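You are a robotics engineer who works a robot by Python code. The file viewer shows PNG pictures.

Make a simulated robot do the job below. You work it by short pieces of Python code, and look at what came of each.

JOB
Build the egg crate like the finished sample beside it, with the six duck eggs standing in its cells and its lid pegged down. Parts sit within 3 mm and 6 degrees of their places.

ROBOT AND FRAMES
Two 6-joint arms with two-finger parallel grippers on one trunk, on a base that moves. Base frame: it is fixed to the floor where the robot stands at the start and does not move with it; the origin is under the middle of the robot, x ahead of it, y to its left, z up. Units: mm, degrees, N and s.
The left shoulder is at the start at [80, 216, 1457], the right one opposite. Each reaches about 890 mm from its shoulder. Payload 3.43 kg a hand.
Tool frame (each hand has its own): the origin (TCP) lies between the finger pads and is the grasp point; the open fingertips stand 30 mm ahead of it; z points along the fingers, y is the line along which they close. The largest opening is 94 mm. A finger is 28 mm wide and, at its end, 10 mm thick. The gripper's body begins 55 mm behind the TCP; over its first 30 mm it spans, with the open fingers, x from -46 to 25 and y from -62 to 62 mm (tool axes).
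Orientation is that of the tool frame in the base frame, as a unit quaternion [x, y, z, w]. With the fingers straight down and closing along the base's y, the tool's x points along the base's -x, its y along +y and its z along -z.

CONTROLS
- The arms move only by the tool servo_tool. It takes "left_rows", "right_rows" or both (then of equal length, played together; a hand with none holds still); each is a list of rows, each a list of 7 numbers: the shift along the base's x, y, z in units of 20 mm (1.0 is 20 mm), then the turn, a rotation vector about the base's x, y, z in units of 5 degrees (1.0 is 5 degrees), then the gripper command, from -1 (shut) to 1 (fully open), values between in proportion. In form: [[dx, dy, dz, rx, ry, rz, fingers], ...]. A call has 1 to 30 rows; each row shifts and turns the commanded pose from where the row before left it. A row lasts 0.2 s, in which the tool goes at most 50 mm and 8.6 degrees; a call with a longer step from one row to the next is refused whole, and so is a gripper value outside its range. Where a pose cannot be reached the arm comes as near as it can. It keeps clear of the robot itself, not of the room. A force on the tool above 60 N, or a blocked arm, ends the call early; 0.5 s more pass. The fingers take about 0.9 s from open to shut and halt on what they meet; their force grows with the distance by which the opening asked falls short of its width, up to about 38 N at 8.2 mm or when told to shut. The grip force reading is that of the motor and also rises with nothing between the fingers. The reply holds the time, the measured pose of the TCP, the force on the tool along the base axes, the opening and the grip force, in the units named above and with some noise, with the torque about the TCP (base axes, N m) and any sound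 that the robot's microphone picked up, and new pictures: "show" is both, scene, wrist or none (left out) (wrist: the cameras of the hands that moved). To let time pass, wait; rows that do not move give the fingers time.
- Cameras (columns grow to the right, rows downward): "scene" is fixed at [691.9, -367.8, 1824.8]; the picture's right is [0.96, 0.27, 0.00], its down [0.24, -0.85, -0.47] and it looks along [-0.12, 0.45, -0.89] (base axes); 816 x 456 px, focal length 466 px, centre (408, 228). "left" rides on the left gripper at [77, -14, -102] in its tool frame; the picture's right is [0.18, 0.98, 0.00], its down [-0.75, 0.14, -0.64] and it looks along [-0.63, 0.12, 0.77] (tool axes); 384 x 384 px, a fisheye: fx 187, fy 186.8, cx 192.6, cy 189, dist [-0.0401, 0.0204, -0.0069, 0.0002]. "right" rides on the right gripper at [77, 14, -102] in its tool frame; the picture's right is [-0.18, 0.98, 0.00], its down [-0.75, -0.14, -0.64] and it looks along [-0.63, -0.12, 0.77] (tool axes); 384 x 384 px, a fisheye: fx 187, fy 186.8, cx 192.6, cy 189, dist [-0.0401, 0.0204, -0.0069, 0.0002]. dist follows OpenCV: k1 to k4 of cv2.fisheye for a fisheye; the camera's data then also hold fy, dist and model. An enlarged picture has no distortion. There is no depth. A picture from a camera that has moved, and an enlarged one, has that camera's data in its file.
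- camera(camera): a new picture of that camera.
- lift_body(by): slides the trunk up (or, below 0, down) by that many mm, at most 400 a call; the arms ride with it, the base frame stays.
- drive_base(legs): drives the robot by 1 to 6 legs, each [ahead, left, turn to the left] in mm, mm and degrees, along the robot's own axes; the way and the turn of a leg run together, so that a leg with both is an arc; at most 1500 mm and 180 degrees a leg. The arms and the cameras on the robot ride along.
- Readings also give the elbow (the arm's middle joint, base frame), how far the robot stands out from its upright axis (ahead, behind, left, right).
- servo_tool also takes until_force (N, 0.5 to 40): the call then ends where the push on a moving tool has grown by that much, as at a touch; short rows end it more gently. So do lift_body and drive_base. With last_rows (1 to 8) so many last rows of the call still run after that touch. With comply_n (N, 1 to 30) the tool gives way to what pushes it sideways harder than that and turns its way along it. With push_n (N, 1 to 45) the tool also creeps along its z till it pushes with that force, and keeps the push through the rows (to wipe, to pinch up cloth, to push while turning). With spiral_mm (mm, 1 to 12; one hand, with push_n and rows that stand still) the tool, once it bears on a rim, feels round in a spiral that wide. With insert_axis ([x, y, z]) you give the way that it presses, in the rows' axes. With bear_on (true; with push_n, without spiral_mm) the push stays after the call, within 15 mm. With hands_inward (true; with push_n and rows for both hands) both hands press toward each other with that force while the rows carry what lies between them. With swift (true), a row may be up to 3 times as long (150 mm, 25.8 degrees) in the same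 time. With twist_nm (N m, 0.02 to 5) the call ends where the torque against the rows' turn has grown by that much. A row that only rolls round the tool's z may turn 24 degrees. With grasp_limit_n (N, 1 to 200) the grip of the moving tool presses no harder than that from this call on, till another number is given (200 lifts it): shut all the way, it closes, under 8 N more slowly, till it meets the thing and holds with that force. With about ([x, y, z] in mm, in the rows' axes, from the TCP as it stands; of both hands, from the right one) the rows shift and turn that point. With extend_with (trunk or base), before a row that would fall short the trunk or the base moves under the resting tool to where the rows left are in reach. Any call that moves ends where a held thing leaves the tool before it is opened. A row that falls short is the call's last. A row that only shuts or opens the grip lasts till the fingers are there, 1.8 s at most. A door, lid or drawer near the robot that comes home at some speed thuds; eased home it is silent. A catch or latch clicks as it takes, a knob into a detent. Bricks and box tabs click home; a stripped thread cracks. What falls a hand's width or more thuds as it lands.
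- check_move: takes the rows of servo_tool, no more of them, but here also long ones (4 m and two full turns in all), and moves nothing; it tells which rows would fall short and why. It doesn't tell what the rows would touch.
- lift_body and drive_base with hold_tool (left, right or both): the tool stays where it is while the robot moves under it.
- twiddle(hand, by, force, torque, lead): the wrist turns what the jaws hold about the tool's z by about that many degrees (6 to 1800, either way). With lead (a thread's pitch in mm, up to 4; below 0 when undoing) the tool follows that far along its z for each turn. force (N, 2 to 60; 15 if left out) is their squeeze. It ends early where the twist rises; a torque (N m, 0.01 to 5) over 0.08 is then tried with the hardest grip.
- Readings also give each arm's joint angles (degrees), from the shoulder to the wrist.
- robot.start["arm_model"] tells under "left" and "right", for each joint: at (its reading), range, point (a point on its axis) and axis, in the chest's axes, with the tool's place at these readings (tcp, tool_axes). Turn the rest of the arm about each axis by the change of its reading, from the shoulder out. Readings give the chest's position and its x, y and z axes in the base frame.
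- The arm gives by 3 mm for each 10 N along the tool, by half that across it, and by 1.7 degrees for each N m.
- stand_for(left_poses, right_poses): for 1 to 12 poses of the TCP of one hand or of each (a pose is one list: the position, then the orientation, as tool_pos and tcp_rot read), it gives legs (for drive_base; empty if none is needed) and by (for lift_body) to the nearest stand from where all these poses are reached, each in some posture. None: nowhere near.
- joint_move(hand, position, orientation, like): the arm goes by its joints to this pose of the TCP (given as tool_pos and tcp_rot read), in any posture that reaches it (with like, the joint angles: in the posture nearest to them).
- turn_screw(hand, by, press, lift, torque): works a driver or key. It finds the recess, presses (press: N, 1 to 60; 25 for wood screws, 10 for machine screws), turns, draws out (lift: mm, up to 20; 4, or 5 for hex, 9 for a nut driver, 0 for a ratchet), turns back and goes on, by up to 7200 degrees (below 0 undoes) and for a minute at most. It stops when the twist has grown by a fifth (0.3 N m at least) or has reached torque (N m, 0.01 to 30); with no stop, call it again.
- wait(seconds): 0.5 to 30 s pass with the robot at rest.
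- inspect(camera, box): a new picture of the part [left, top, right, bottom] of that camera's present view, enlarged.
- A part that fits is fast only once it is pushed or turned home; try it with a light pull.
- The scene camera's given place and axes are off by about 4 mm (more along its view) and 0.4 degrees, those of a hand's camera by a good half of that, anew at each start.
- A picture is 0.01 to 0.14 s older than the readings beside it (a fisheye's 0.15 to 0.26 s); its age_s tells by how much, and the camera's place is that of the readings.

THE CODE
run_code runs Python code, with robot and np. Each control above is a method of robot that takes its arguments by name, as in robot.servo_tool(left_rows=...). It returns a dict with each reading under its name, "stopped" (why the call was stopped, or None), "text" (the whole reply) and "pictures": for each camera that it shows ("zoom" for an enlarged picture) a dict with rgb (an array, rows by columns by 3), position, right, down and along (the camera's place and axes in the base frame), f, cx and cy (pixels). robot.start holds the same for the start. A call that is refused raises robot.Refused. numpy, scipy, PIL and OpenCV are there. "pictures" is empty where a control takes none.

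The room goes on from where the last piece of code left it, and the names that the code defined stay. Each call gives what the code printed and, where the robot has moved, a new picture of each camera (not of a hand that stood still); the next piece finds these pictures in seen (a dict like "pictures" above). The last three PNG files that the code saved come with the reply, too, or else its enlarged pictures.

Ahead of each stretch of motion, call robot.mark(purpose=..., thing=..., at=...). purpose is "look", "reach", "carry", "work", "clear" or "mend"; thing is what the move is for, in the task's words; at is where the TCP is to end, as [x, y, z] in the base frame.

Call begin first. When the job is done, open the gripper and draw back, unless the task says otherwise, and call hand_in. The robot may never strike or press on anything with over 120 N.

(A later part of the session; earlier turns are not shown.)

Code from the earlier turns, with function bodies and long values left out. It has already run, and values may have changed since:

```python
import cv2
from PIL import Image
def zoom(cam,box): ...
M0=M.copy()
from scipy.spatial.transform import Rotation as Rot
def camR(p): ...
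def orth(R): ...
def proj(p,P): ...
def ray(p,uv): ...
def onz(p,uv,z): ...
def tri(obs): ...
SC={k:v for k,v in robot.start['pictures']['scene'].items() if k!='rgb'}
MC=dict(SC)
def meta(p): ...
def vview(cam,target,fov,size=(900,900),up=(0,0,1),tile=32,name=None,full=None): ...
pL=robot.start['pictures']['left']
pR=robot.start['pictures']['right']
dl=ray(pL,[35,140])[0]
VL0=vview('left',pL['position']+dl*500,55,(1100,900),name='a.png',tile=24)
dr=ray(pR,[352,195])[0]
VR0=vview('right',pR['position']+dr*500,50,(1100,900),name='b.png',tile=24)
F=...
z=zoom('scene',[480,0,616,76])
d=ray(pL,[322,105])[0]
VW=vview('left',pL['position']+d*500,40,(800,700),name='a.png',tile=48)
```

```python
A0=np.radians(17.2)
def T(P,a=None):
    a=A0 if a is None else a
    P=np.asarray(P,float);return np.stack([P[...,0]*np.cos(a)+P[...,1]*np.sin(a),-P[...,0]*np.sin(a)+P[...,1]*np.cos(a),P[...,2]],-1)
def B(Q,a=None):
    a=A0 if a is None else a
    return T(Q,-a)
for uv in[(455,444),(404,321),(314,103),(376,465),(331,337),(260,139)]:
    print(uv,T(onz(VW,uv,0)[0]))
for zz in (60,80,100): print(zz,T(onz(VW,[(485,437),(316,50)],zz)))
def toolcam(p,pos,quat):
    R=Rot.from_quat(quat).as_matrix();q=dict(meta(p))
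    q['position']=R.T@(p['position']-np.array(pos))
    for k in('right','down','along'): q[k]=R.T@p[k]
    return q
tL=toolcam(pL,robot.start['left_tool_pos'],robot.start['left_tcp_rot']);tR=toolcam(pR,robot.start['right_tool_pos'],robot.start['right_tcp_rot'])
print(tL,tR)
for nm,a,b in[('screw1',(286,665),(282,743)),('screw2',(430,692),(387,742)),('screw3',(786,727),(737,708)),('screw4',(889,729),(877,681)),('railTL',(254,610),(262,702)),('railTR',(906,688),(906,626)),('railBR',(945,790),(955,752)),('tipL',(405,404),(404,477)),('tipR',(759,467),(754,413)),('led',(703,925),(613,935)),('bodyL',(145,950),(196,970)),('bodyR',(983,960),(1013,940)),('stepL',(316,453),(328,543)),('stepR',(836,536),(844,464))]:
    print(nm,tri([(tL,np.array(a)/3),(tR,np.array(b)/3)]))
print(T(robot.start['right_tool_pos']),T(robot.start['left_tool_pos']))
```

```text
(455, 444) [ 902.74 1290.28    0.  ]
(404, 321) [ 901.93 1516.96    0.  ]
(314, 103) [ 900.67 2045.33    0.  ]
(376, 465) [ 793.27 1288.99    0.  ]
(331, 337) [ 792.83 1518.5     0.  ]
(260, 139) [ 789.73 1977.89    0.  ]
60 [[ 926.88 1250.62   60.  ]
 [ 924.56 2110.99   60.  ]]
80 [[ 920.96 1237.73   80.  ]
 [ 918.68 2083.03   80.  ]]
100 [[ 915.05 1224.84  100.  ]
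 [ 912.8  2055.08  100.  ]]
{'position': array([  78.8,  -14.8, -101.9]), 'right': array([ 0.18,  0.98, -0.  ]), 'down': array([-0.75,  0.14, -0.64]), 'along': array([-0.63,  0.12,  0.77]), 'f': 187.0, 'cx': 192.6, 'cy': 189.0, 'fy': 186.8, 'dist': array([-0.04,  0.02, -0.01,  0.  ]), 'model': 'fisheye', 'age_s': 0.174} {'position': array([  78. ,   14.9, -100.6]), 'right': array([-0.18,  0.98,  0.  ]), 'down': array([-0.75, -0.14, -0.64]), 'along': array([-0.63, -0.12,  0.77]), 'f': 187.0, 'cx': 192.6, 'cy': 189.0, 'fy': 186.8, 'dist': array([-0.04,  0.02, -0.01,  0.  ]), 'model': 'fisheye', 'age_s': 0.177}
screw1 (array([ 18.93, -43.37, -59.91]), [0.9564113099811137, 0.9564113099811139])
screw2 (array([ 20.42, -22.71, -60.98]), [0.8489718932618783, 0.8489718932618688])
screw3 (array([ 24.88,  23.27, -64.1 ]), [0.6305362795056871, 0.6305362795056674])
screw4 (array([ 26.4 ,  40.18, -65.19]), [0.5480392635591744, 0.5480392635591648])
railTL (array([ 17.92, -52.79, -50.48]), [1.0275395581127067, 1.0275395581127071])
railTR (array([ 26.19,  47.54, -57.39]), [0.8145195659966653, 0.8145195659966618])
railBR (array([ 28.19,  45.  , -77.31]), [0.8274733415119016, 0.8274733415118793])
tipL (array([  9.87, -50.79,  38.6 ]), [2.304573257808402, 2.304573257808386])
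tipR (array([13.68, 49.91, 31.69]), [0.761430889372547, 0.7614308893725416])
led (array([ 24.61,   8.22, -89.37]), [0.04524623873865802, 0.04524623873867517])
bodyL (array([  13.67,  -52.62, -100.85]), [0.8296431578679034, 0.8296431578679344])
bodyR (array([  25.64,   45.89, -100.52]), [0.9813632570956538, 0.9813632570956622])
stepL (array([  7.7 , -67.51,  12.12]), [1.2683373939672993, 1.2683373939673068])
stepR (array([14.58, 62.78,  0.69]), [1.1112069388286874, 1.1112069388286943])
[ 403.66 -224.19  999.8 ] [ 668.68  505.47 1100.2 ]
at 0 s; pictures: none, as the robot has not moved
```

```python
np.set_printoptions(precision=4,suppress=True,linewidth=160)
for i in range(4):
    r=robot.camera(camera='left');p=r['pictures']['left'];print(p['position'],p['right'],p['down'],p['along'])
print(r.keys());print(r['text'])
for i in range(3):
    r=robot.camera(camera='right');p=r['pictures']['right'];print(p['position'],p['right'],p['down'],p['along'])
r=robot.check_move(left_rows=[[0,0,0,0,0,0,1]]);print(r)
print(onz(SC,[(312,318),(300,355),(255,390),(292,380)],200),onz(SC,[(292,385)],30))
print(robot.start['text'])
```

```text
[ 410.5  665.8 1202.1] [-0.1848  0.9828  0.0017] [0.7533 0.1406 0.6424] [ 0.6312  0.12   -0.7663]
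[ 410.5  665.8 1202.1] [-0.1848  0.9828  0.0017] [0.7533 0.1406 0.6424] [ 0.6312  0.12   -0.7663]
[ 410.5  665.8 1202.1] [-0.1848  0.9828  0.0017] [0.7533 0.1406 0.6424] [ 0.6312  0.12   -0.7663]
[ 410.5  665.8 1202.1] [-0.1848  0.9828  0.0017] [0.7533 0.1406 0.6424] [ 0.6312  0.12   -0.7663]
dict_keys(['stopped', 'text', 'taken', 'pictures'])
taken
[ 373.9  -79.9 1100.4] [ 0.1837  0.983  -0.0001] [ 0.7539 -0.1408  0.6417] [ 0.6308 -0.118  -0.767 ]
[ 373.9  -79.9 1100.4] [ 0.1837  0.983  -0.0001] [ 0.7539 -0.1408  0.6417] [ 0.6308 -0.118  -0.767 ]
[ 373.9  -79.9 1100.4] [ 0.1837  0.983  -0.0001] [ 0.7539 -0.1408  0.6417] [ 0.6308 -0.118  -0.767 ]
{'stopped': None, 'text': 'every row is in reach', 'every row is in reach': '', 'pictures': {}}
[[ 230.4405   13.8705  200.    ]
 [ 237.5295 -119.7192  200.    ]
 [ 135.8668 -267.2789  200.    ]
 [ 242.3836 -204.5012  200.    ]] [[ 202.0882 -204.032    30.    ]]
t: 0.0
left_tool_pos: [489.3, 680.6, 1100.2]
left_tcp_rot: [0.0, 1.0, 0.0, 0.0]
left_contact_force: [-0.3, 0.6, 0.0]
left_ft_torque: [0.04, -0.03, -0.01]
left_opening: 94.2
left_grip_force: 0.1
left_joint angles: [48.8, 50.8, 0.0, 54.7, 0.0, -105.5, -48.8]
left_elbow: [281.6, 444.7, 1255.4]
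right_tool_pos: [451.9, -94.8, 999.8]
right_tcp_rot: [0.0, 1.0, 0.0, 0.0]
right_contact_force: [0.2, -0.2, -0.9]
right_ft_torque: [0.0, -0.01, 0.0]
right_opening: 94.3
right_grip_force: 0.0
right_joint angles: [-18.0, 8.0, 0.0, 107.3, 0.0, -115.2, 18.0]
right_elbow: [162.8, -188.3, 1103.6]
trunk travel left (down, up): [-788.0, 52.0]
robot x, y, heading: [0.3, -2.3, 0.5]
stands out: [543.0, 332.0, 744.0, 304.0]
chest position: [-0.5, 0.7, 1457.8]
chest axes: [[1.0, 0.0, -0.0002], [0.0, 1.0, -0.0001], [0.0002, 0.0001, 1.0]]
at 0 s; pictures: scene
```

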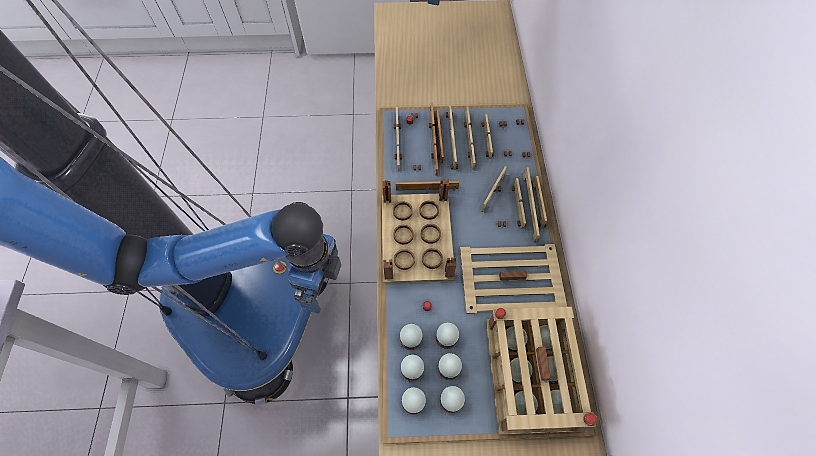

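```python
np.set_printoptions(precision=2,suppress=True,linewidth=160)
from PIL import ImageDraw
def crop(img,x0,y0,w,h,s=4,grid=10,gam=0.8):
    c=img[y0:y0+h,x0:x0+w].astype(float)/255
    c=(c**gam*255).astype(np.uint8)
    im=Image.fromarray(c).resize((c.shape[1]*s,c.shape[0]*s),Image.BICUBIC);d=ImageDraw.Draw(im)
    if grid:
        for x in range((x0//grid+1)*grid,x0+w,grid):
            d.line([((x-x0)*s,0),((x-x0)*s,6)],fill=(255,255,0))
            if x%(2*grid)==0:d.text(((x-x0)*s-8,8),str(x),fill=(255,255,0))
        for y in range((y0//grid+1)*grid,y0+h,grid):
            d.line([(0,(y-y0)*s),(6,(y-y0)*s)],fill=(255,255,0))
            if y%(2*grid)==0:d.text((8,(y-y0)*s-5),str(y),fill=(255,255,0))
    return im
def sheet(ims,name,cols=None):
    cols=cols or len(ims);w=max(i.width for i in ims);h=max(i.height for i in ims);rows=(len(ims)+cols-1)//cols
    S_=Image.new('RGB',(w*cols,h*rows))
    for k,i in enumerate(ims):S_.paste(i,((k%cols)*w,(k//cols)*h))
    S_.save(name)
sheet([crop(M0,65,515,110,160),crop(M0,400,510,110,160),crop(M0,70,990,110,160),crop(M0,440,980,110,160)],'a.png',2)
sheet([crop(M0,690,1280,300,400,2,20,0.7),crop(M0,740,1680,300,400,2,20,0.7)],'b.png')
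sheet([crop(M0,1050,1280,340,400,2,20,0.6),crop(M0,1050,1680,340,400,2,20,0.6)],'c.png')
```

```text
at 0 s; pictures: a.png, b.png, c.png
```

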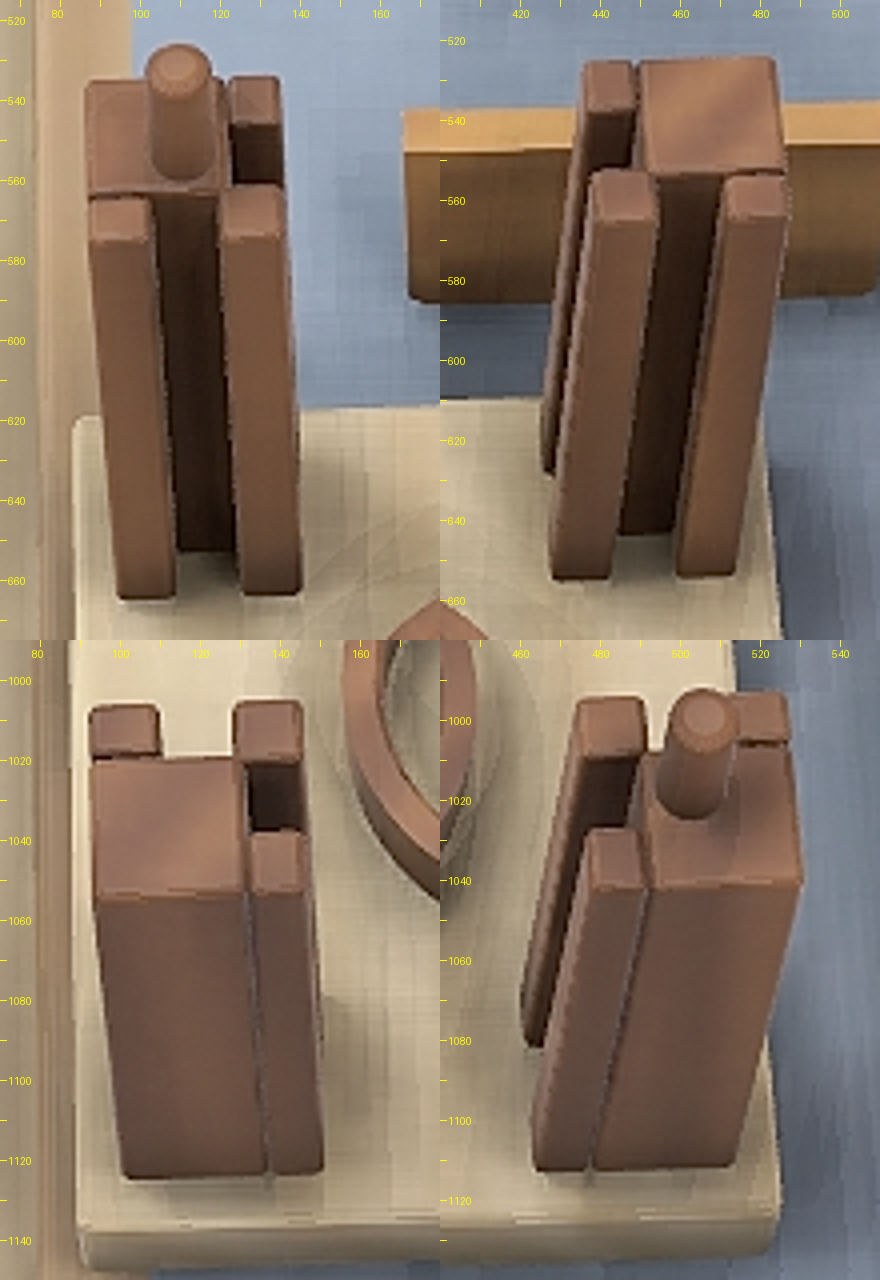

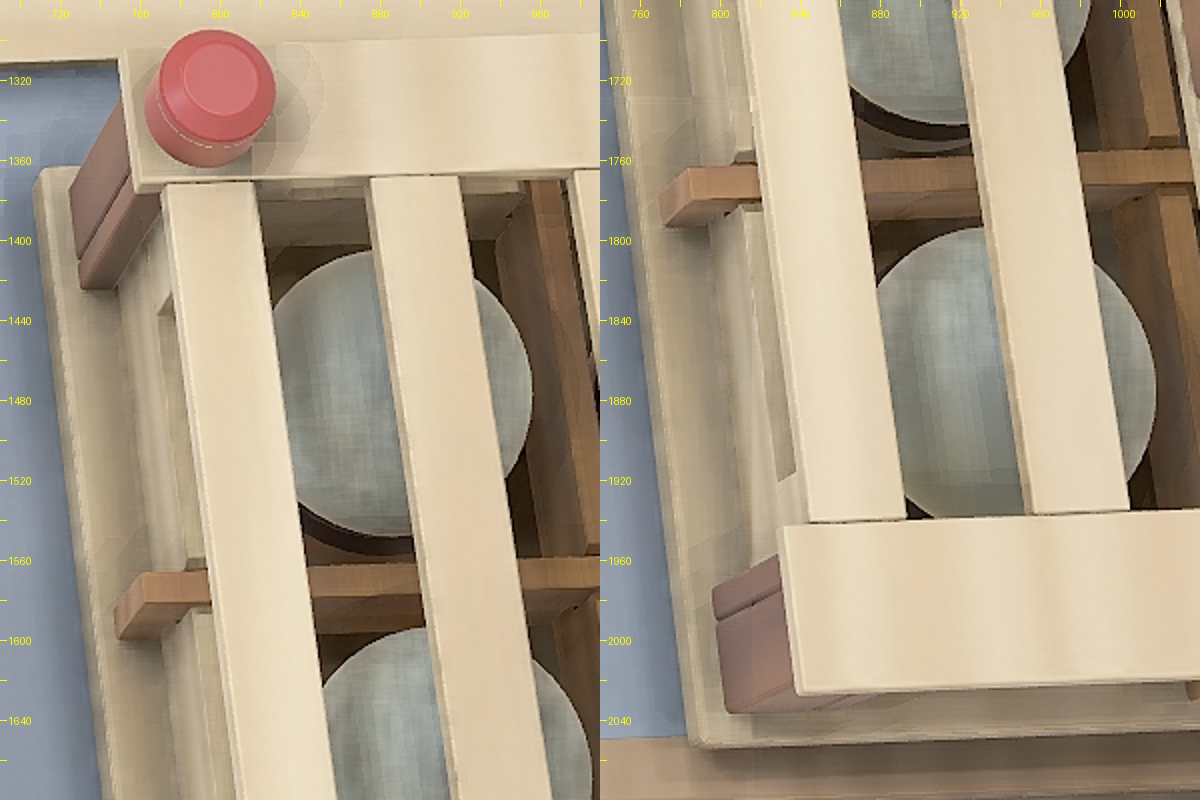

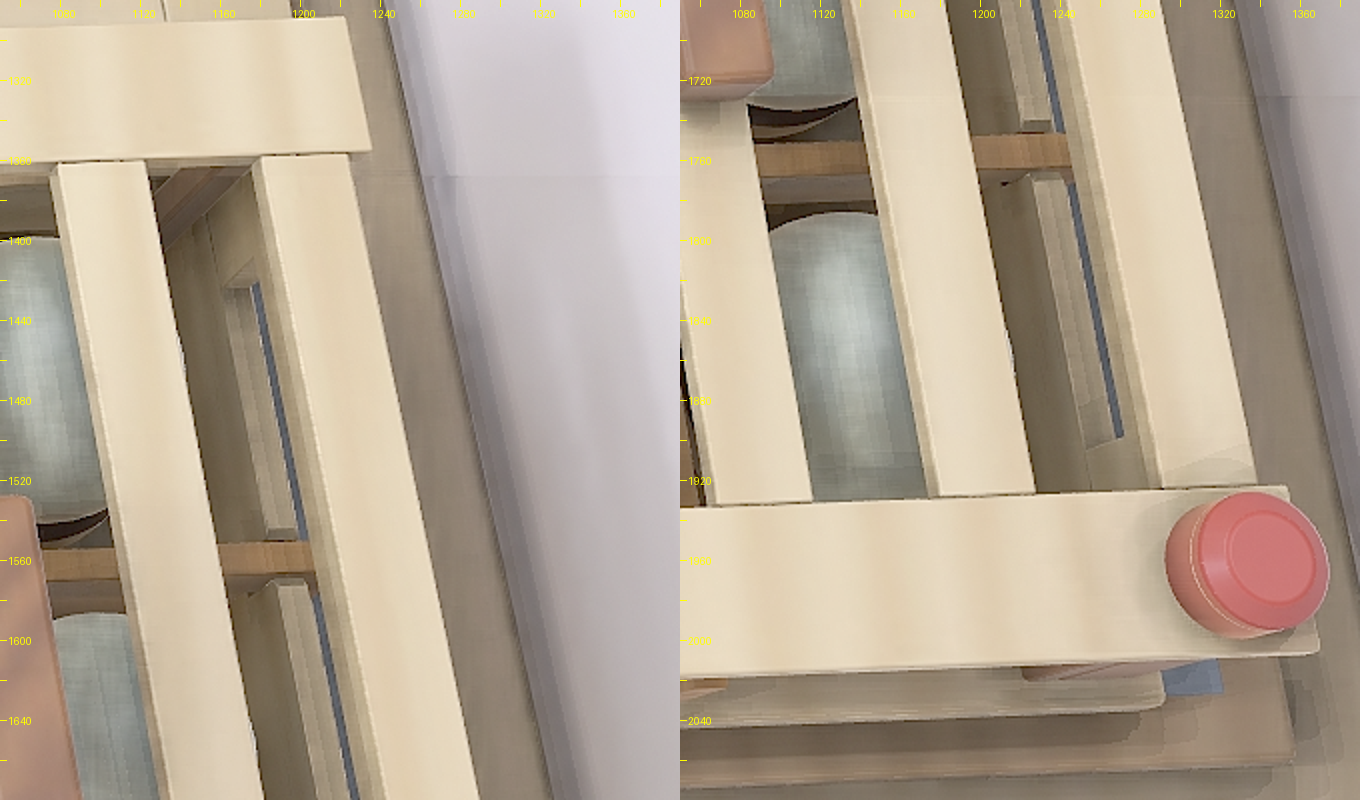

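```python
from scipy.ndimage import map_coordinates, gaussian_filter
def vview(cam,target,fov,size=(900,900),up=(0,0,1),tile=32,name=None,full=None,roi=None):
    if full is None: full=robot.camera(camera=cam)['pictures'][cam]
    C=np.array(full['position'],float);a=np.asarray(target,float)-C;a/=np.linalg.norm(a)
    r=np.cross(a,up);r/=np.linalg.norm(r);d=np.cross(a,r)
    w,h=size;f=w/2/np.tan(np.radians(fov/2))
    V=dict(position=C,right=r,down=d,along=a,f=f,cx=w/2,cy=h/2,cam=cam,src=meta(full))
    uu,vv=np.meshgrid(np.arange(w)+.5,np.arange(h)+.5)
    P=C+ray(V,np.c_[uu.ravel(),vv.ravel()])*1000
    fp=proj(full,P)
    Hh,Ww=full['rgb'].shape[:2]
    base=cv2.remap(full['rgb'],(fp[:,0]-.5).reshape(h,w).astype(np.float32),(fp[:,1]-.5).reshape(h,w).astype(np.float32),cv2.INTER_LINEAR).reshape(-1,3).astype(float)
    ok=(fp[:,0]>=0)&(fp[:,0]<Ww)&(fp[:,1]>=0)&(fp[:,1]<Hh)
    if full.get('model')=='fisheye': ok&=np.hypot(fp[:,0]-full['cx'],fp[:,1]-full['cy'])<212
    acc=np.zeros((h*w,3));wt=np.zeros(h*w)
    if ok.any():
      x0,y0=np.floor(fp[ok].min(0));ext=fp[ok].max(0)-[x0,y0]+.01
      nt=np.ceil(ext/tile).astype(int);ts=ext/nt
      ti=((fp[:,0]-x0)//ts[0]).astype(int);tj=((fp[:,1]-y0)//ts[1]).astype(int)
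      for key in np.unique((ti*1000+tj)[ok]):
        i,j=divmod(key,1000)
        bx=[max(0,x0+i*ts[0]-2),max(0,y0+j*ts[1]-2),min(Ww,x0+(i+1)*ts[0]+2),min(Hh,y0+(j+1)*ts[1]+2)]
        try: z=zoom(cam,bx)
        except robot.Refused as e: continue
        m=np.where(ok&(fp[:,0]>=bx[0])&(fp[:,0]<=bx[2])&(fp[:,1]>=bx[1])&(fp[:,1]<=bx[3]))[0]
        zz=dict(z)
        for k in('position','right','down','along'): zz[k]=full[k]
        q=proj(zz,P[m]);zh,zw=z['rgb'].shape[:2]
        good=(q[:,0]>=.5)&(q[:,0]<zw-.5)&(q[:,1]>=.5)&(q[:,1]<zh-.5)
        idx=m[good]
        if len(idx)<5: continue
        val=np.stack([map_coordinates(z['rgb'][:,:,c].astype(float),[q[good,1]-.5,q[good,0]-.5],order=1) for c in range(3)],1)
        lit=base[idx].sum(1)>25
        if lit.sum()>50: val*=np.clip(base[idx][lit].mean()/val[lit].mean(),.5,2)
        e=np.minimum(np.minimum(fp[idx,0]-bx[0],bx[2]-fp[idx,0]),np.minimum(fp[idx,1]-bx[1],bx[3]-fp[idx,1]))
        ww=np.clip(e/4,1e-3,1);acc[idx]+=val*ww[:,None];wt[idx]+=ww
    out=np.where(wt[:,None]>0,acc/np.maximum(wt,1e-9)[:,None],base)
    V['rgb']=np.clip(out,0,255).astype(np.uint8).reshape(h,w,3);V['valid']=(wt>0).reshape(h,w)
    if name: Image.fromarray(V['rgb']).save(name)
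    return V
def mosaic(x0=368,y0=92,nx=2,ny=5):
    W,H=136,76;S=6;sw,sh=W-6,H-6
    full=robot.camera(camera='scene')['pictures']['scene']
    Ht=min(456-y0,sh*(ny-1)+H);Wt=sw*(nx-1)+W
    acc=np.zeros((Ht*S,Wt*S,3));wt=np.zeros((Ht*S,Wt*S))
    wy=np.minimum(np.arange(H*S)+1,H*S-np.arange(H*S)).clip(0,36);wx=np.minimum(np.arange(W*S)+1,W*S-np.arange(W*S)).clip(0,36);ww=np.outer(wy,wx)
    for j in range(ny):
        for i in range(nx):
            x=x0+i*sw;y=min(y0+j*sh,456-H);z=zoom('scene',[x,y,x+W,y+H])
            sl=np.s_[(y-y0)*S:(y-y0+H)*S,(x-x0)*S:(x-x0+W)*S];acc[sl]+=z['rgb']*ww[...,None];wt[sl]+=ww
    V=dict(SC);V.update(f=2799.,cx=(408-x0)*6.,cy=(228-y0)*6.,cam='scene',src=SC,rgb=(acc/wt[...,None]).astype(np.uint8))
    return V
VL0=vview('left',pL['position']+dl*500,55,(1100,900),name='a.png',tile=26)
VR0=vview('right',pR['position']+dr*500,50,(1100,900),name='b.png',tile=26)
MS0=mosaic();print(MS0['rgb'].shape)
```

```text
(2136, 1596, 3)
at 0 s; pictures: a.png, b.png
```

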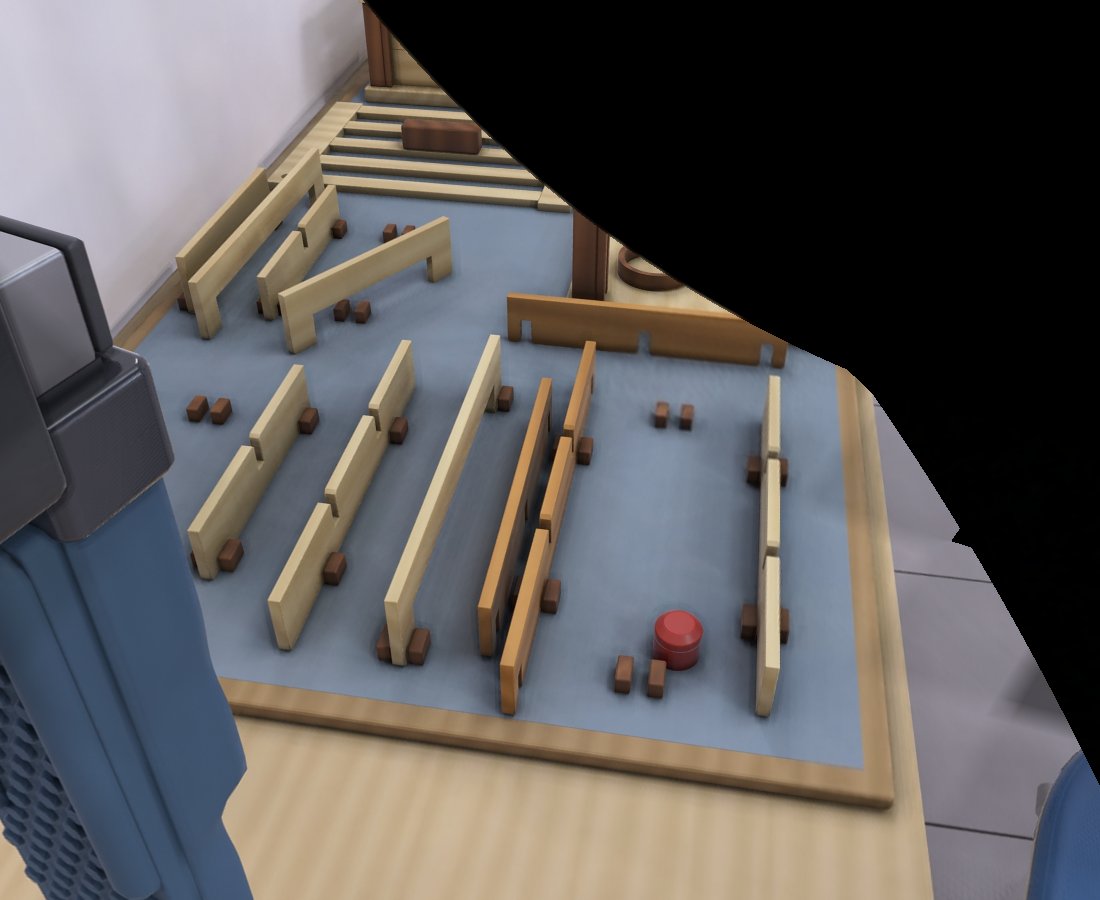

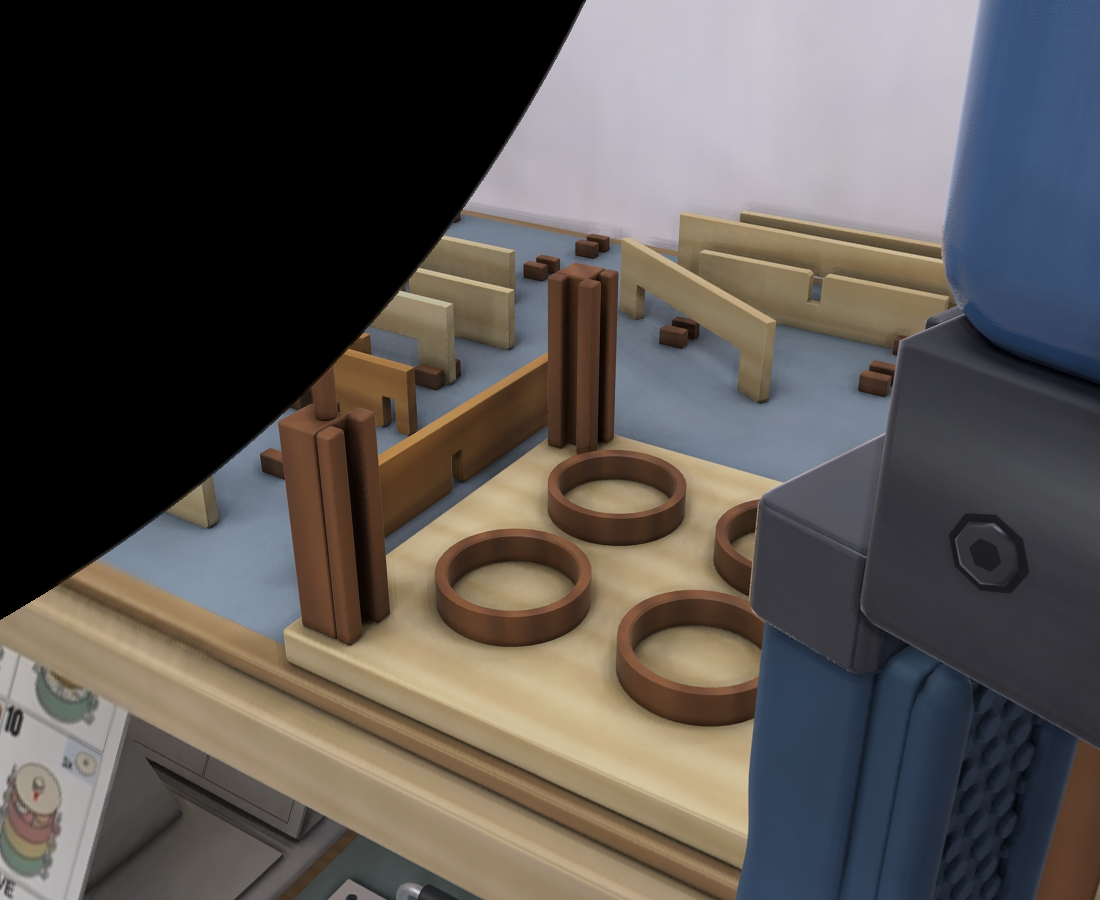

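```python
from scipy.optimize import least_squares
PR={}
for c in('scene','left','right'):
    for i in range(6): PR[f'{c}.{i}']=0.
def cdelta(V,pr):
    d=np.array([pr[f"{V['cam']}.{i}"] for i in range(6)])
    if '_Rs' not in V: V['_Rs']=orth(camR(V['src']));V['_R']=orth(camR(V))
    Rs=V['_Rs'];dR=Rot.from_rotvec(Rs.T@np.radians(d[3:])).as_matrix()
    return V['position']+Rs.T@d[:3],V['_R']@dR.T
def cproj(V,P,pr=None):
    C,R=cdelta(V,pr or PR);q=(np.atleast_2d(P)-C)@R.T
    return np.c_[V['f']*q[:,0]/q[:,2]+V['cx'],V['f']*q[:,1]/q[:,2]+V['cy']]
def cv(V,pr=None):
    C,R=cdelta(V,pr or PR);return dict(position=C,right=R[0],down=R[1],along=R[2],f=V['f'],cx=V['cx'],cy=V['cy'])
m,l,r_=MS0,VL0,VR0
F={'matc':[(m,(92,110)),(l,(863,768))],
'cap1':[(m,(251,154)),(l,(679,625))],
's1f':[(m,(172,93)),(l,(767,680))],'s1n':[(m,(183,439)),(l,(774,377))],
's2f':[(m,(382,61)),(l,(508,670))],'s2n':[(m,(413,463)),(l,(590,342)),(r_,(412,369))],
's3f':[(m,(419,105)),(l,(485,610))],'s3n':[(m,(447,390)),(l,(546,379))],
's4f':[(m,(491,71)),(l,(393,603))],'s4n':[(m,(526,418)),(l,(495,336)),(r_,(449,303))],
's5f':[(m,(596,82)),(l,(275,602))],'s5n':[(m,(638,427)),(l,(405,341)),(r_,(511,290))],
's6f':[(m,(710,134)),(l,(194,532))],'s6n':[(m,(742,363)),(l,(299,365)),(r_,(512,251))],
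's7r':[(m,(549,535)),(l,(508,294))],
's8f':[(m,(827,448)),(l,(283,293)),(r_,(626,239))],'s8n':[(m,(700,672)),(l,(445,218)),(r_,(770,321))],
's8nb':[(m,(687,719)),(r_,(764,401))],
's9f':[(m,(894,519)),(l,(263,276)),(r_,(702,251))],'s9n':[(m,(938,787)),(l,(333,186))],
's10f':[(m,(957,453)),(l,(195,279)),(r_,(684,214))],'s10n':[(m,(1021,863)),(l,(316,150))],
's11f':[(m,(1016,505)),(l,(182,257)),(r_,(744,212))],'s11n':[(m,(1066,773)),(l,(263,168))],
'ring00':[(m,(208,708)),(r_,(513,566))],'ring10':[(m,(367,703)),(r_,(616,484))],'ring01':[(m,(213,848)),(r_,(704,641))],
'basec':[(m,(84,620)),(r_,(285,627))],
'post00':[(m,(86,535)),(r_,(279,418))],'post00b':[(m,(95,664)),(r_,(349,644))],
'post10':[(m,(486,564)),(r_,(618,271))],
'hold':[(m,(263,132)),(l,(657,668))],'hold2':[(m,(280,444)),(l,(687,411))],'hold3':[(m,(787,782)),(l,(409,229)),(r_,(874,377))],'hold4':[(m,(824,360)),(l,(221,404)),(r_,(535,266))],
}
keys=list(F);X0_=np.array([tri(F[k])[0] for k in keys]);cn=list(PR)
def sig(n):
    c,i=n.split('.');i=int(i);s=(2.5 if i<3 else .25)*(1 if c=='scene' else .55)
    return s*(2 if (c=='scene' and i==2) else 1)
def res(x):
    pr=dict(zip(cn,x[:18]));X=x[18:].reshape(-1,3);o=[x[:18]/[sig(n) for n in cn]]
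    for k,P in zip(keys,X):
        for V,uv in F[k]: o.append((cproj(V,P,pr)[0]-uv)/1.2)
    return np.concatenate(o)
s=least_squares(res,np.r_[np.zeros(18),X0_.ravel()],loss='soft_l1')
PR.update(zip(cn,s.x[:18]));print(s.x[:18].reshape(3,6),s.cost)
PT=dict(zip(keys,s.x[18:].reshape(-1,3)))
for k in keys: print(k,T(PT[k]),[float(np.round(np.linalg.norm(cproj(V,PT[k])[0]-uv),1)) for V,uv in F[k]])
for i in (1,2,3,4,5,6,8,9,10,11):
    d=PT[f's{i}f']-PT[f's{i}n'];print(i,np.linalg.norm(d),np.degrees(np.arctan2(d[1],d[0]))-90)
```

```text
[[ 1.63 -1.51  6.   -0.02  0.21  0.08]
 [-0.07  1.08  0.35  0.14  0.05 -0.02]
 [-1.1  -1.19 -0.5  -0.19  0.09 -0.02]] 26.979766065339334
matc [519.79 283.97 889.24] [0.4, 0.3]
cap1 [587.32 243.71 904.83] [0.0, 0.0]
s1f [555.3  270.96 912.93] [1.3, 0.9]
s1n [555.09  90.47 916.15] [0.3, 0.3]
s2f [644.12 283.89 915.26] [0.8, 0.6]
s2n [645.08  75.58 916.76] [1.2, 1.0, 2.3]
s3f [658.03 258.56 915.77] [1.4, 1.0]
s3n [660.65 110.85 916.15] [0.6, 0.8]
s4f [688.79 268.56 924.33] [0.6, 0.5]
s4n [689.62  90.43 924.76] [0.9, 1.2, 2.4]
s5f [734.19 268.47 916.33] [0.1, 0.1]
s5n [734.83  90.74 916.57] [1.6, 1.4, 1.2]
s6f [779.32 238.54 916.39] [0.0, 0.0]
s6n [779.17 120.35 916.64] [1.1, 0.9, 0.7]
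s7r [694.5   39.89 917.93] [0.8, 1.3]
s8f [804.82  72.12 925.01] [0.5, 1.3, 1.4]
s8n [744.61 -26.63 924.8 ] [0.7, 0.5, 0.7]
s8nb [744.84 -27.12 890.03] [0.1, 0.1]
s9f [828.53  43.63 917.25] [0.6, 0.5, 0.7]
s9n [828.63 -73.44 916.22] [0.3, 0.6]
s10f [854.76  67.42 925.78] [0.6, 1.0, 2.2]
s10n [ 851.6  -109.03  923.31] [0.2, 0.3]
s11f [873.97  43.42 924.77] [0.7, 1.1, 0.1]
s11n [873.58 -73.61 924.63] [0.2, 0.3]
ring00 [561.59 -28.46 912.77] [2.7, 1.0]
ring10 [621.31 -27.8  910.63] [0.7, 0.6]
ring01 [561.85 -87.97 911.16] [1.0, 0.6]
basec [515.21  16.73 902.44] [0.2, 0.2]
post00 [518.9   13.29 966.49] [0.2, 0.2]
post00b [519.25  -2.96 902.19] [0.3, 0.2]
post10 [663.5   -2.58 965.18] [0.6, 0.5]
hold [593.38 260.65 899.07] [0.7, 0.6]
hold2 [593.92  99.79 897.9 ] [0.1, 0.1]
hold3 [777.76 -60.6  897.36] [2.4, 0.5, 2.1]
hold4 [817.23 133.46 897.78] [2.1, 0.6, 4.2]
1 180.51441878549005 17.13128489003911
2 208.32625407597288 17.463804253018168
3 147.73778773867886 18.21832452856485
4 178.13716502870355 17.465377386351136
5 177.72676580848992 17.407254143306474
6 118.18399566225037 17.12975126921546
8 115.66021929191011 -14.169021518611657
9 117.081510548499 17.24781010243828
10 176.48993003666243 16.175640617381205
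11 117.02994326798036 17.010690040743
at 0 s; pictures: none, as the robot has not moved
```

```python
PR.update(dict(z0=890.,t=5.,hl=26.,hu=35.,hd=26.,Ll=177.5,Ls=117.,Ldl=208.,Lds=148.,nw=6.5,nd=10.,nb=10.,pitch=60.,leg=15.,legh=15.,
 ba=75.,bb=104.,tb=12.,H=64.,wx=63.,wy=92.5,g=3.25,cx0=59.5,cx1=72.,cy0=89.5,cy1=101.3,dp=5.,dr=3.,dh=14.,dx=66.,dy=95.5,ro=23.,ri=19.,rh=9.,
 capr=9.5,caph=15.,capr2=6.5,caph2=12.))
KIND={1:'LL',5:'LL',6:'LS',9:'LS',2:'DL',3:'DS',7:'DS',4:'UL',10:'UL',8:'US',11:'US'}
def setpose(n,P,yaw,z=0):
    PR.update({n+'.x':float(P[0]),n+'.y':float(P[1]),n+'.a':float(yaw),n+'.z':float(z),n+'.r':0.,n+'.p':0.})
for i in (1,2,3,4,5,6,8,9,10,11):
    d=PT[f's{i}f']-PT[f's{i}n'];setpose(f's{i}',(PT[f's{i}f']+PT[f's{i}n'])/2,np.degrees(np.arctan2(d[1],d[0])))
e=onz(cv(m),[(166,547),(549,540)],916.);d=e[1]-e[0];print(np.linalg.norm(d));setpose('s7',e.mean(0),np.degrees(np.arctan2(d[1],d[0])))
setpose('base',B([591.3,-88,0]),17.3)
setpose('cap1',PT['cap1'],0)
setpose('cap2',onz(cv(m),(356,1274),905.)[0],0)
def pose(n,pr):
    R=Rot.from_euler('ZYX',[pr[n+'.a'],pr[n+'.p'],pr[n+'.r']],degrees=True).as_matrix()
    return np.array([pr[n+'.x'],pr[n+'.y'],pr['z0']+pr[n+'.z']]),R
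def boxedges(b):
    (x0,x1),(y0,y1),(z0,z1)=b;E=[]
    for y in(y0,y1):
        for z in(z0,z1):E.append([(x0,y,z),(x1,y,z)])
    for x in(x0,x1):
        for z in(z0,z1):E.append([(x,y0,z),(x,y1,z)])
        for y in(y0,y1):E.append([(x,y,z0),(x,y,z1)])
    return E
def circ(x,y,z,r,n=32):
    a=np.linspace(0,2*np.pi,n+1);r=r/np.cos(np.pi/n)**.66;p=np.c_[x+r*np.cos(a),y+r*np.sin(a),np.full(n+1,z)]
    return [[tuple(p[i]),tuple(p[i+1])] for i in range(n)]
def slatdims(k,p):
    L={'LL':p['Ll'],'UL':p['Ll'],'LS':p['Ls'],'US':p['Ls'],'DL':p['Ldl'],'DS':p['Lds']}[k]
    h={'L':p['hl'],'U':p['hu'],'D':p['hd']}[k[0]];w=p['nw']/2;q=p['pitch']/2
    top={'LL':[-q,q],'LS':[0],'DL':[-q,q]}.get(k,[])
    bot={'DL':[(-p['wy']-w,-p['wy']+w,p['nb']),(p['wy']-w,p['wy']+w,p['nb'])],'DS':[(c-w,c+w,p['nb']) for c in(-p['wx'],0,p['wx'])]}.get(k,[])
    if k[0]=='U':bot=[(-L/2+p['leg'],L/2-p['leg'],p['legh'])]
    return L,h,[(c-w,c+w,p['nd']) for c in top],bot
def shape(n,p):
    "edges, boxes, cylinders in the object's frame"
    E=[];Bx=[];Cy=[]
    if n[0]=='s' and n[1].isdigit():
        L,h,top,bot=slatdims(KIND[int(n[1:])],p);t=p['t']/2
        poly=[(-L/2,0)]
        for a,b,d in bot:poly+=[(a,0),(a,d),(b,d),(b,0)]
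        poly+=[(L/2,0),(L/2,h)]
        for a,b,d in top[::-1]:poly+=[(b,h),(b,h-d),(a,h-d),(a,h)]
        poly+=[(-L/2,h)]
        for i,(s,z) in enumerate(poly):
            s2,z2=poly[(i+1)%len(poly)]
            E+=[[(s,-t,z),(s2,-t,z2)],[(s,t,z),(s2,t,z2)],[(s,-t,z),(s,t,z)]]
        cuts=sorted({-L/2,L/2,*[v for a in top+bot for v in a[:2]]})
        for a,b in zip(cuts,cuts[1:]):
            c=(a+b)/2;lo=max([0]+[d for u,v,d in bot if u<c<v]);hi=h-max([0]+[d for u,v,d in top if u<c<v])
            Bx.append([(a,b),(-t,t),(lo,hi)])
    elif n=='base':
        tb=p['tb'];Z=(tb,tb+p['H'])
        Bx.append([(-p['ba'],p['ba']),(-p['bb'],p['bb']),(0,tb)])
        for sx in(-1,1):
            for sy in(-1,1):
                for X,Y in(((p['cx0'],p['cx1']),(p['cy0'],p['cy1'])),((p['wx']+p['g'],p['cx1']),(p['cy0']-p['dp'],p['cy0'])),((p['cx0']-p['dp'],p['cx0']),(p['wy']+p['g'],p['cy1'])),((p['cx0']-p['dp'],p['wx']-p['g']),(p['cy0']-p['dp'],p['wy']-p['g']))):
                    Bx.append([(sx*X[0],sx*X[1])[::sx],(sy*Y[0],sy*Y[1])[::sy],Z])
        for b in Bx:E+=boxedges(b)
        for sx in(-1,1):
            for j in(-1,0,1):
                x,y=sx*p['pitch']/2,j*p['pitch']
                E+=circ(x,y,tb+p['rh'],p['ro'])+circ(x,y,tb+p['rh'],p['ri'])+circ(x,y,tb,p['ro'])
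                Cy.append((x,y,tb,tb+p['rh'],p['ro'],p['ri']))
        for s in(-1,1):
            E+=circ(-s*p['dx'],s*p['dy'],Z[1],p['dr'],12);Cy.append((-s*p['dx'],s*p['dy'],Z[1],Z[1]+p['dh'],p['dr'],0))
    elif n[:3]=='cap':
        E+=circ(0,0,0,p['capr'],20)+circ(0,0,p['caph'],p['capr2'],20)+circ(0,0,p['caph2'],p['capr'],20);Cy.append((0,0,0,p['caph2'],p['capr'],0))
    else: return EXTRA[n.rstrip('0123456789')](n,p)
    return np.array(E,float),np.array(Bx,float).reshape(-1,3,2),Cy
EXTRA={}
def wedges(n,pr):
    o,R=pose(n,pr);return shape(n,pr)[0]@R.T+o
def occluded(P,C,objs,pr,sh=.25):
    occ=np.zeros(len(P),bool)
    for n in objs:
        o,R=pose(n,pr);_,Bx,Cy=shape(n,pr);p=(P-o)@R;d=(C-o)@R-p;d/=np.linalg.norm(d,axis=1)[:,None];d[np.abs(d)<1e-9]=1e-9
        for b in Bx:
            t0=(b[:,0]+sh-p)/d;t1=(b[:,1]-sh-p)/d
            lo=np.minimum(t0,t1).max(1);hi=np.maximum(t0,t1).min(1);occ|=(hi>lo)&(hi>0)
        for x,y,za,zb,ro,ri in Cy:
            for z in np.linspace(za+sh,zb-sh,int((zb-za)/1.5)+2):
                t=(z-p[:,2])/d[:,2];q=p+d*t[:,None];rr=np.hypot(q[:,0]-x,q[:,1]-y);occ|=(t>0)&(rr<ro-sh)&(rr>ri+sh if ri else True)
    return occ
def samples(V,n,objs,pr,step=5):
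    E=wedges(n,pr);C,R=cdelta(V,pr)
    front=((E-C)@R[2]).min(1)>10
    a=cproj(V,E[:,0],pr);b=cproj(V,E[:,1],pr);ln=np.linalg.norm(b-a,axis=1);I=[];Tt=[]
    for i in np.where(front&(ln>2.5)&(ln<6000))[0]:
        k=max(1,int(ln[i]/step));I+=[i]*k;Tt+=list((np.arange(k)+.5)/k)
    I=np.array(I,int);Tt=np.array(Tt)
    if len(I)==0:return I,Tt,np.zeros((0,2)),np.zeros((0,2))
    P=E[I,0]*(1-Tt[:,None])+E[I,1]*Tt[:,None];uv=cproj(V,P,pr);h,w=V['rgb'].shape[:2]
    ok=(uv[:,0]>4)&(uv[:,0]<w-4)&(uv[:,1]>4)&(uv[:,1]<h-4)
    I,Tt,P,uv=I[ok],Tt[ok],P[ok],uv[ok]
    ok=~occluded(P,C,objs,pr)
    if 'mask' in V: ok&=V['mask'][uv[:,1].astype(int),uv[:,0].astype(int)]
    tg=(b-a)[I]/ln[I,None]
    return I[ok],Tt[ok],uv[ok],np.c_[-tg[:,1],tg[:,0]][ok]
def overlay(V,objs,name=None,box=None,s=1,pr=None,occ=None,step=3,gam=.85):
    pr=pr or PR;h,w=V['rgb'].shape[:2];x0,y0,x1,y1=box or (0,0,w,h)
    im=crop(V['rgb'],x0,y0,x1-x0,y1-y0,s,50 if s<3 else 10,gam);d=ImageDraw.Draw(im)
    for n in objs:
        for u,v in samples(V,n,occ or objs,pr,step)[2]: d.point([((u-x0)*s,(v-y0)*s)],fill=(0,255,0)) if s<2 else d.rectangle([(u-x0)*s-.5,(v-y0)*s-.5,(u-x0)*s+.5,(v-y0)*s+.5],fill=(0,255,0))
    if name:im.save(name)
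    return im
def darkmask(V,polys=()):
    mk=(V['rgb'].astype(int).sum(2)>14).astype(np.uint8)
    mk=cv2.morphologyEx(mk,cv2.MORPH_CLOSE,np.ones((25,25),np.uint8))
    for p in polys: cv2.fillPoly(mk,[np.array(p,np.int32)],0)
    V['mask']=cv2.erode(mk,np.ones((11,11),np.uint8))>0
darkmask(VL0,[[(0,210),(90,240),(180,450),(250,770),(250,900),(0,900)]])
darkmask(VR0,[[(940,0),(935,305),(890,340),(880,430),(750,490),(735,900),(1100,900),(1100,0)]])
OBJ=[f's{i}' for i in range(1,12)]+['base','cap1','cap2']
overlay(MS0,OBJ,'a.png',(0,0,1150,1350));overlay(VL0,OBJ,'b.png');overlay(VR0,OBJ,'c.png');
```

```text
147.4305337301844
at 0 s; pictures: a.png, b.png, c.png
```

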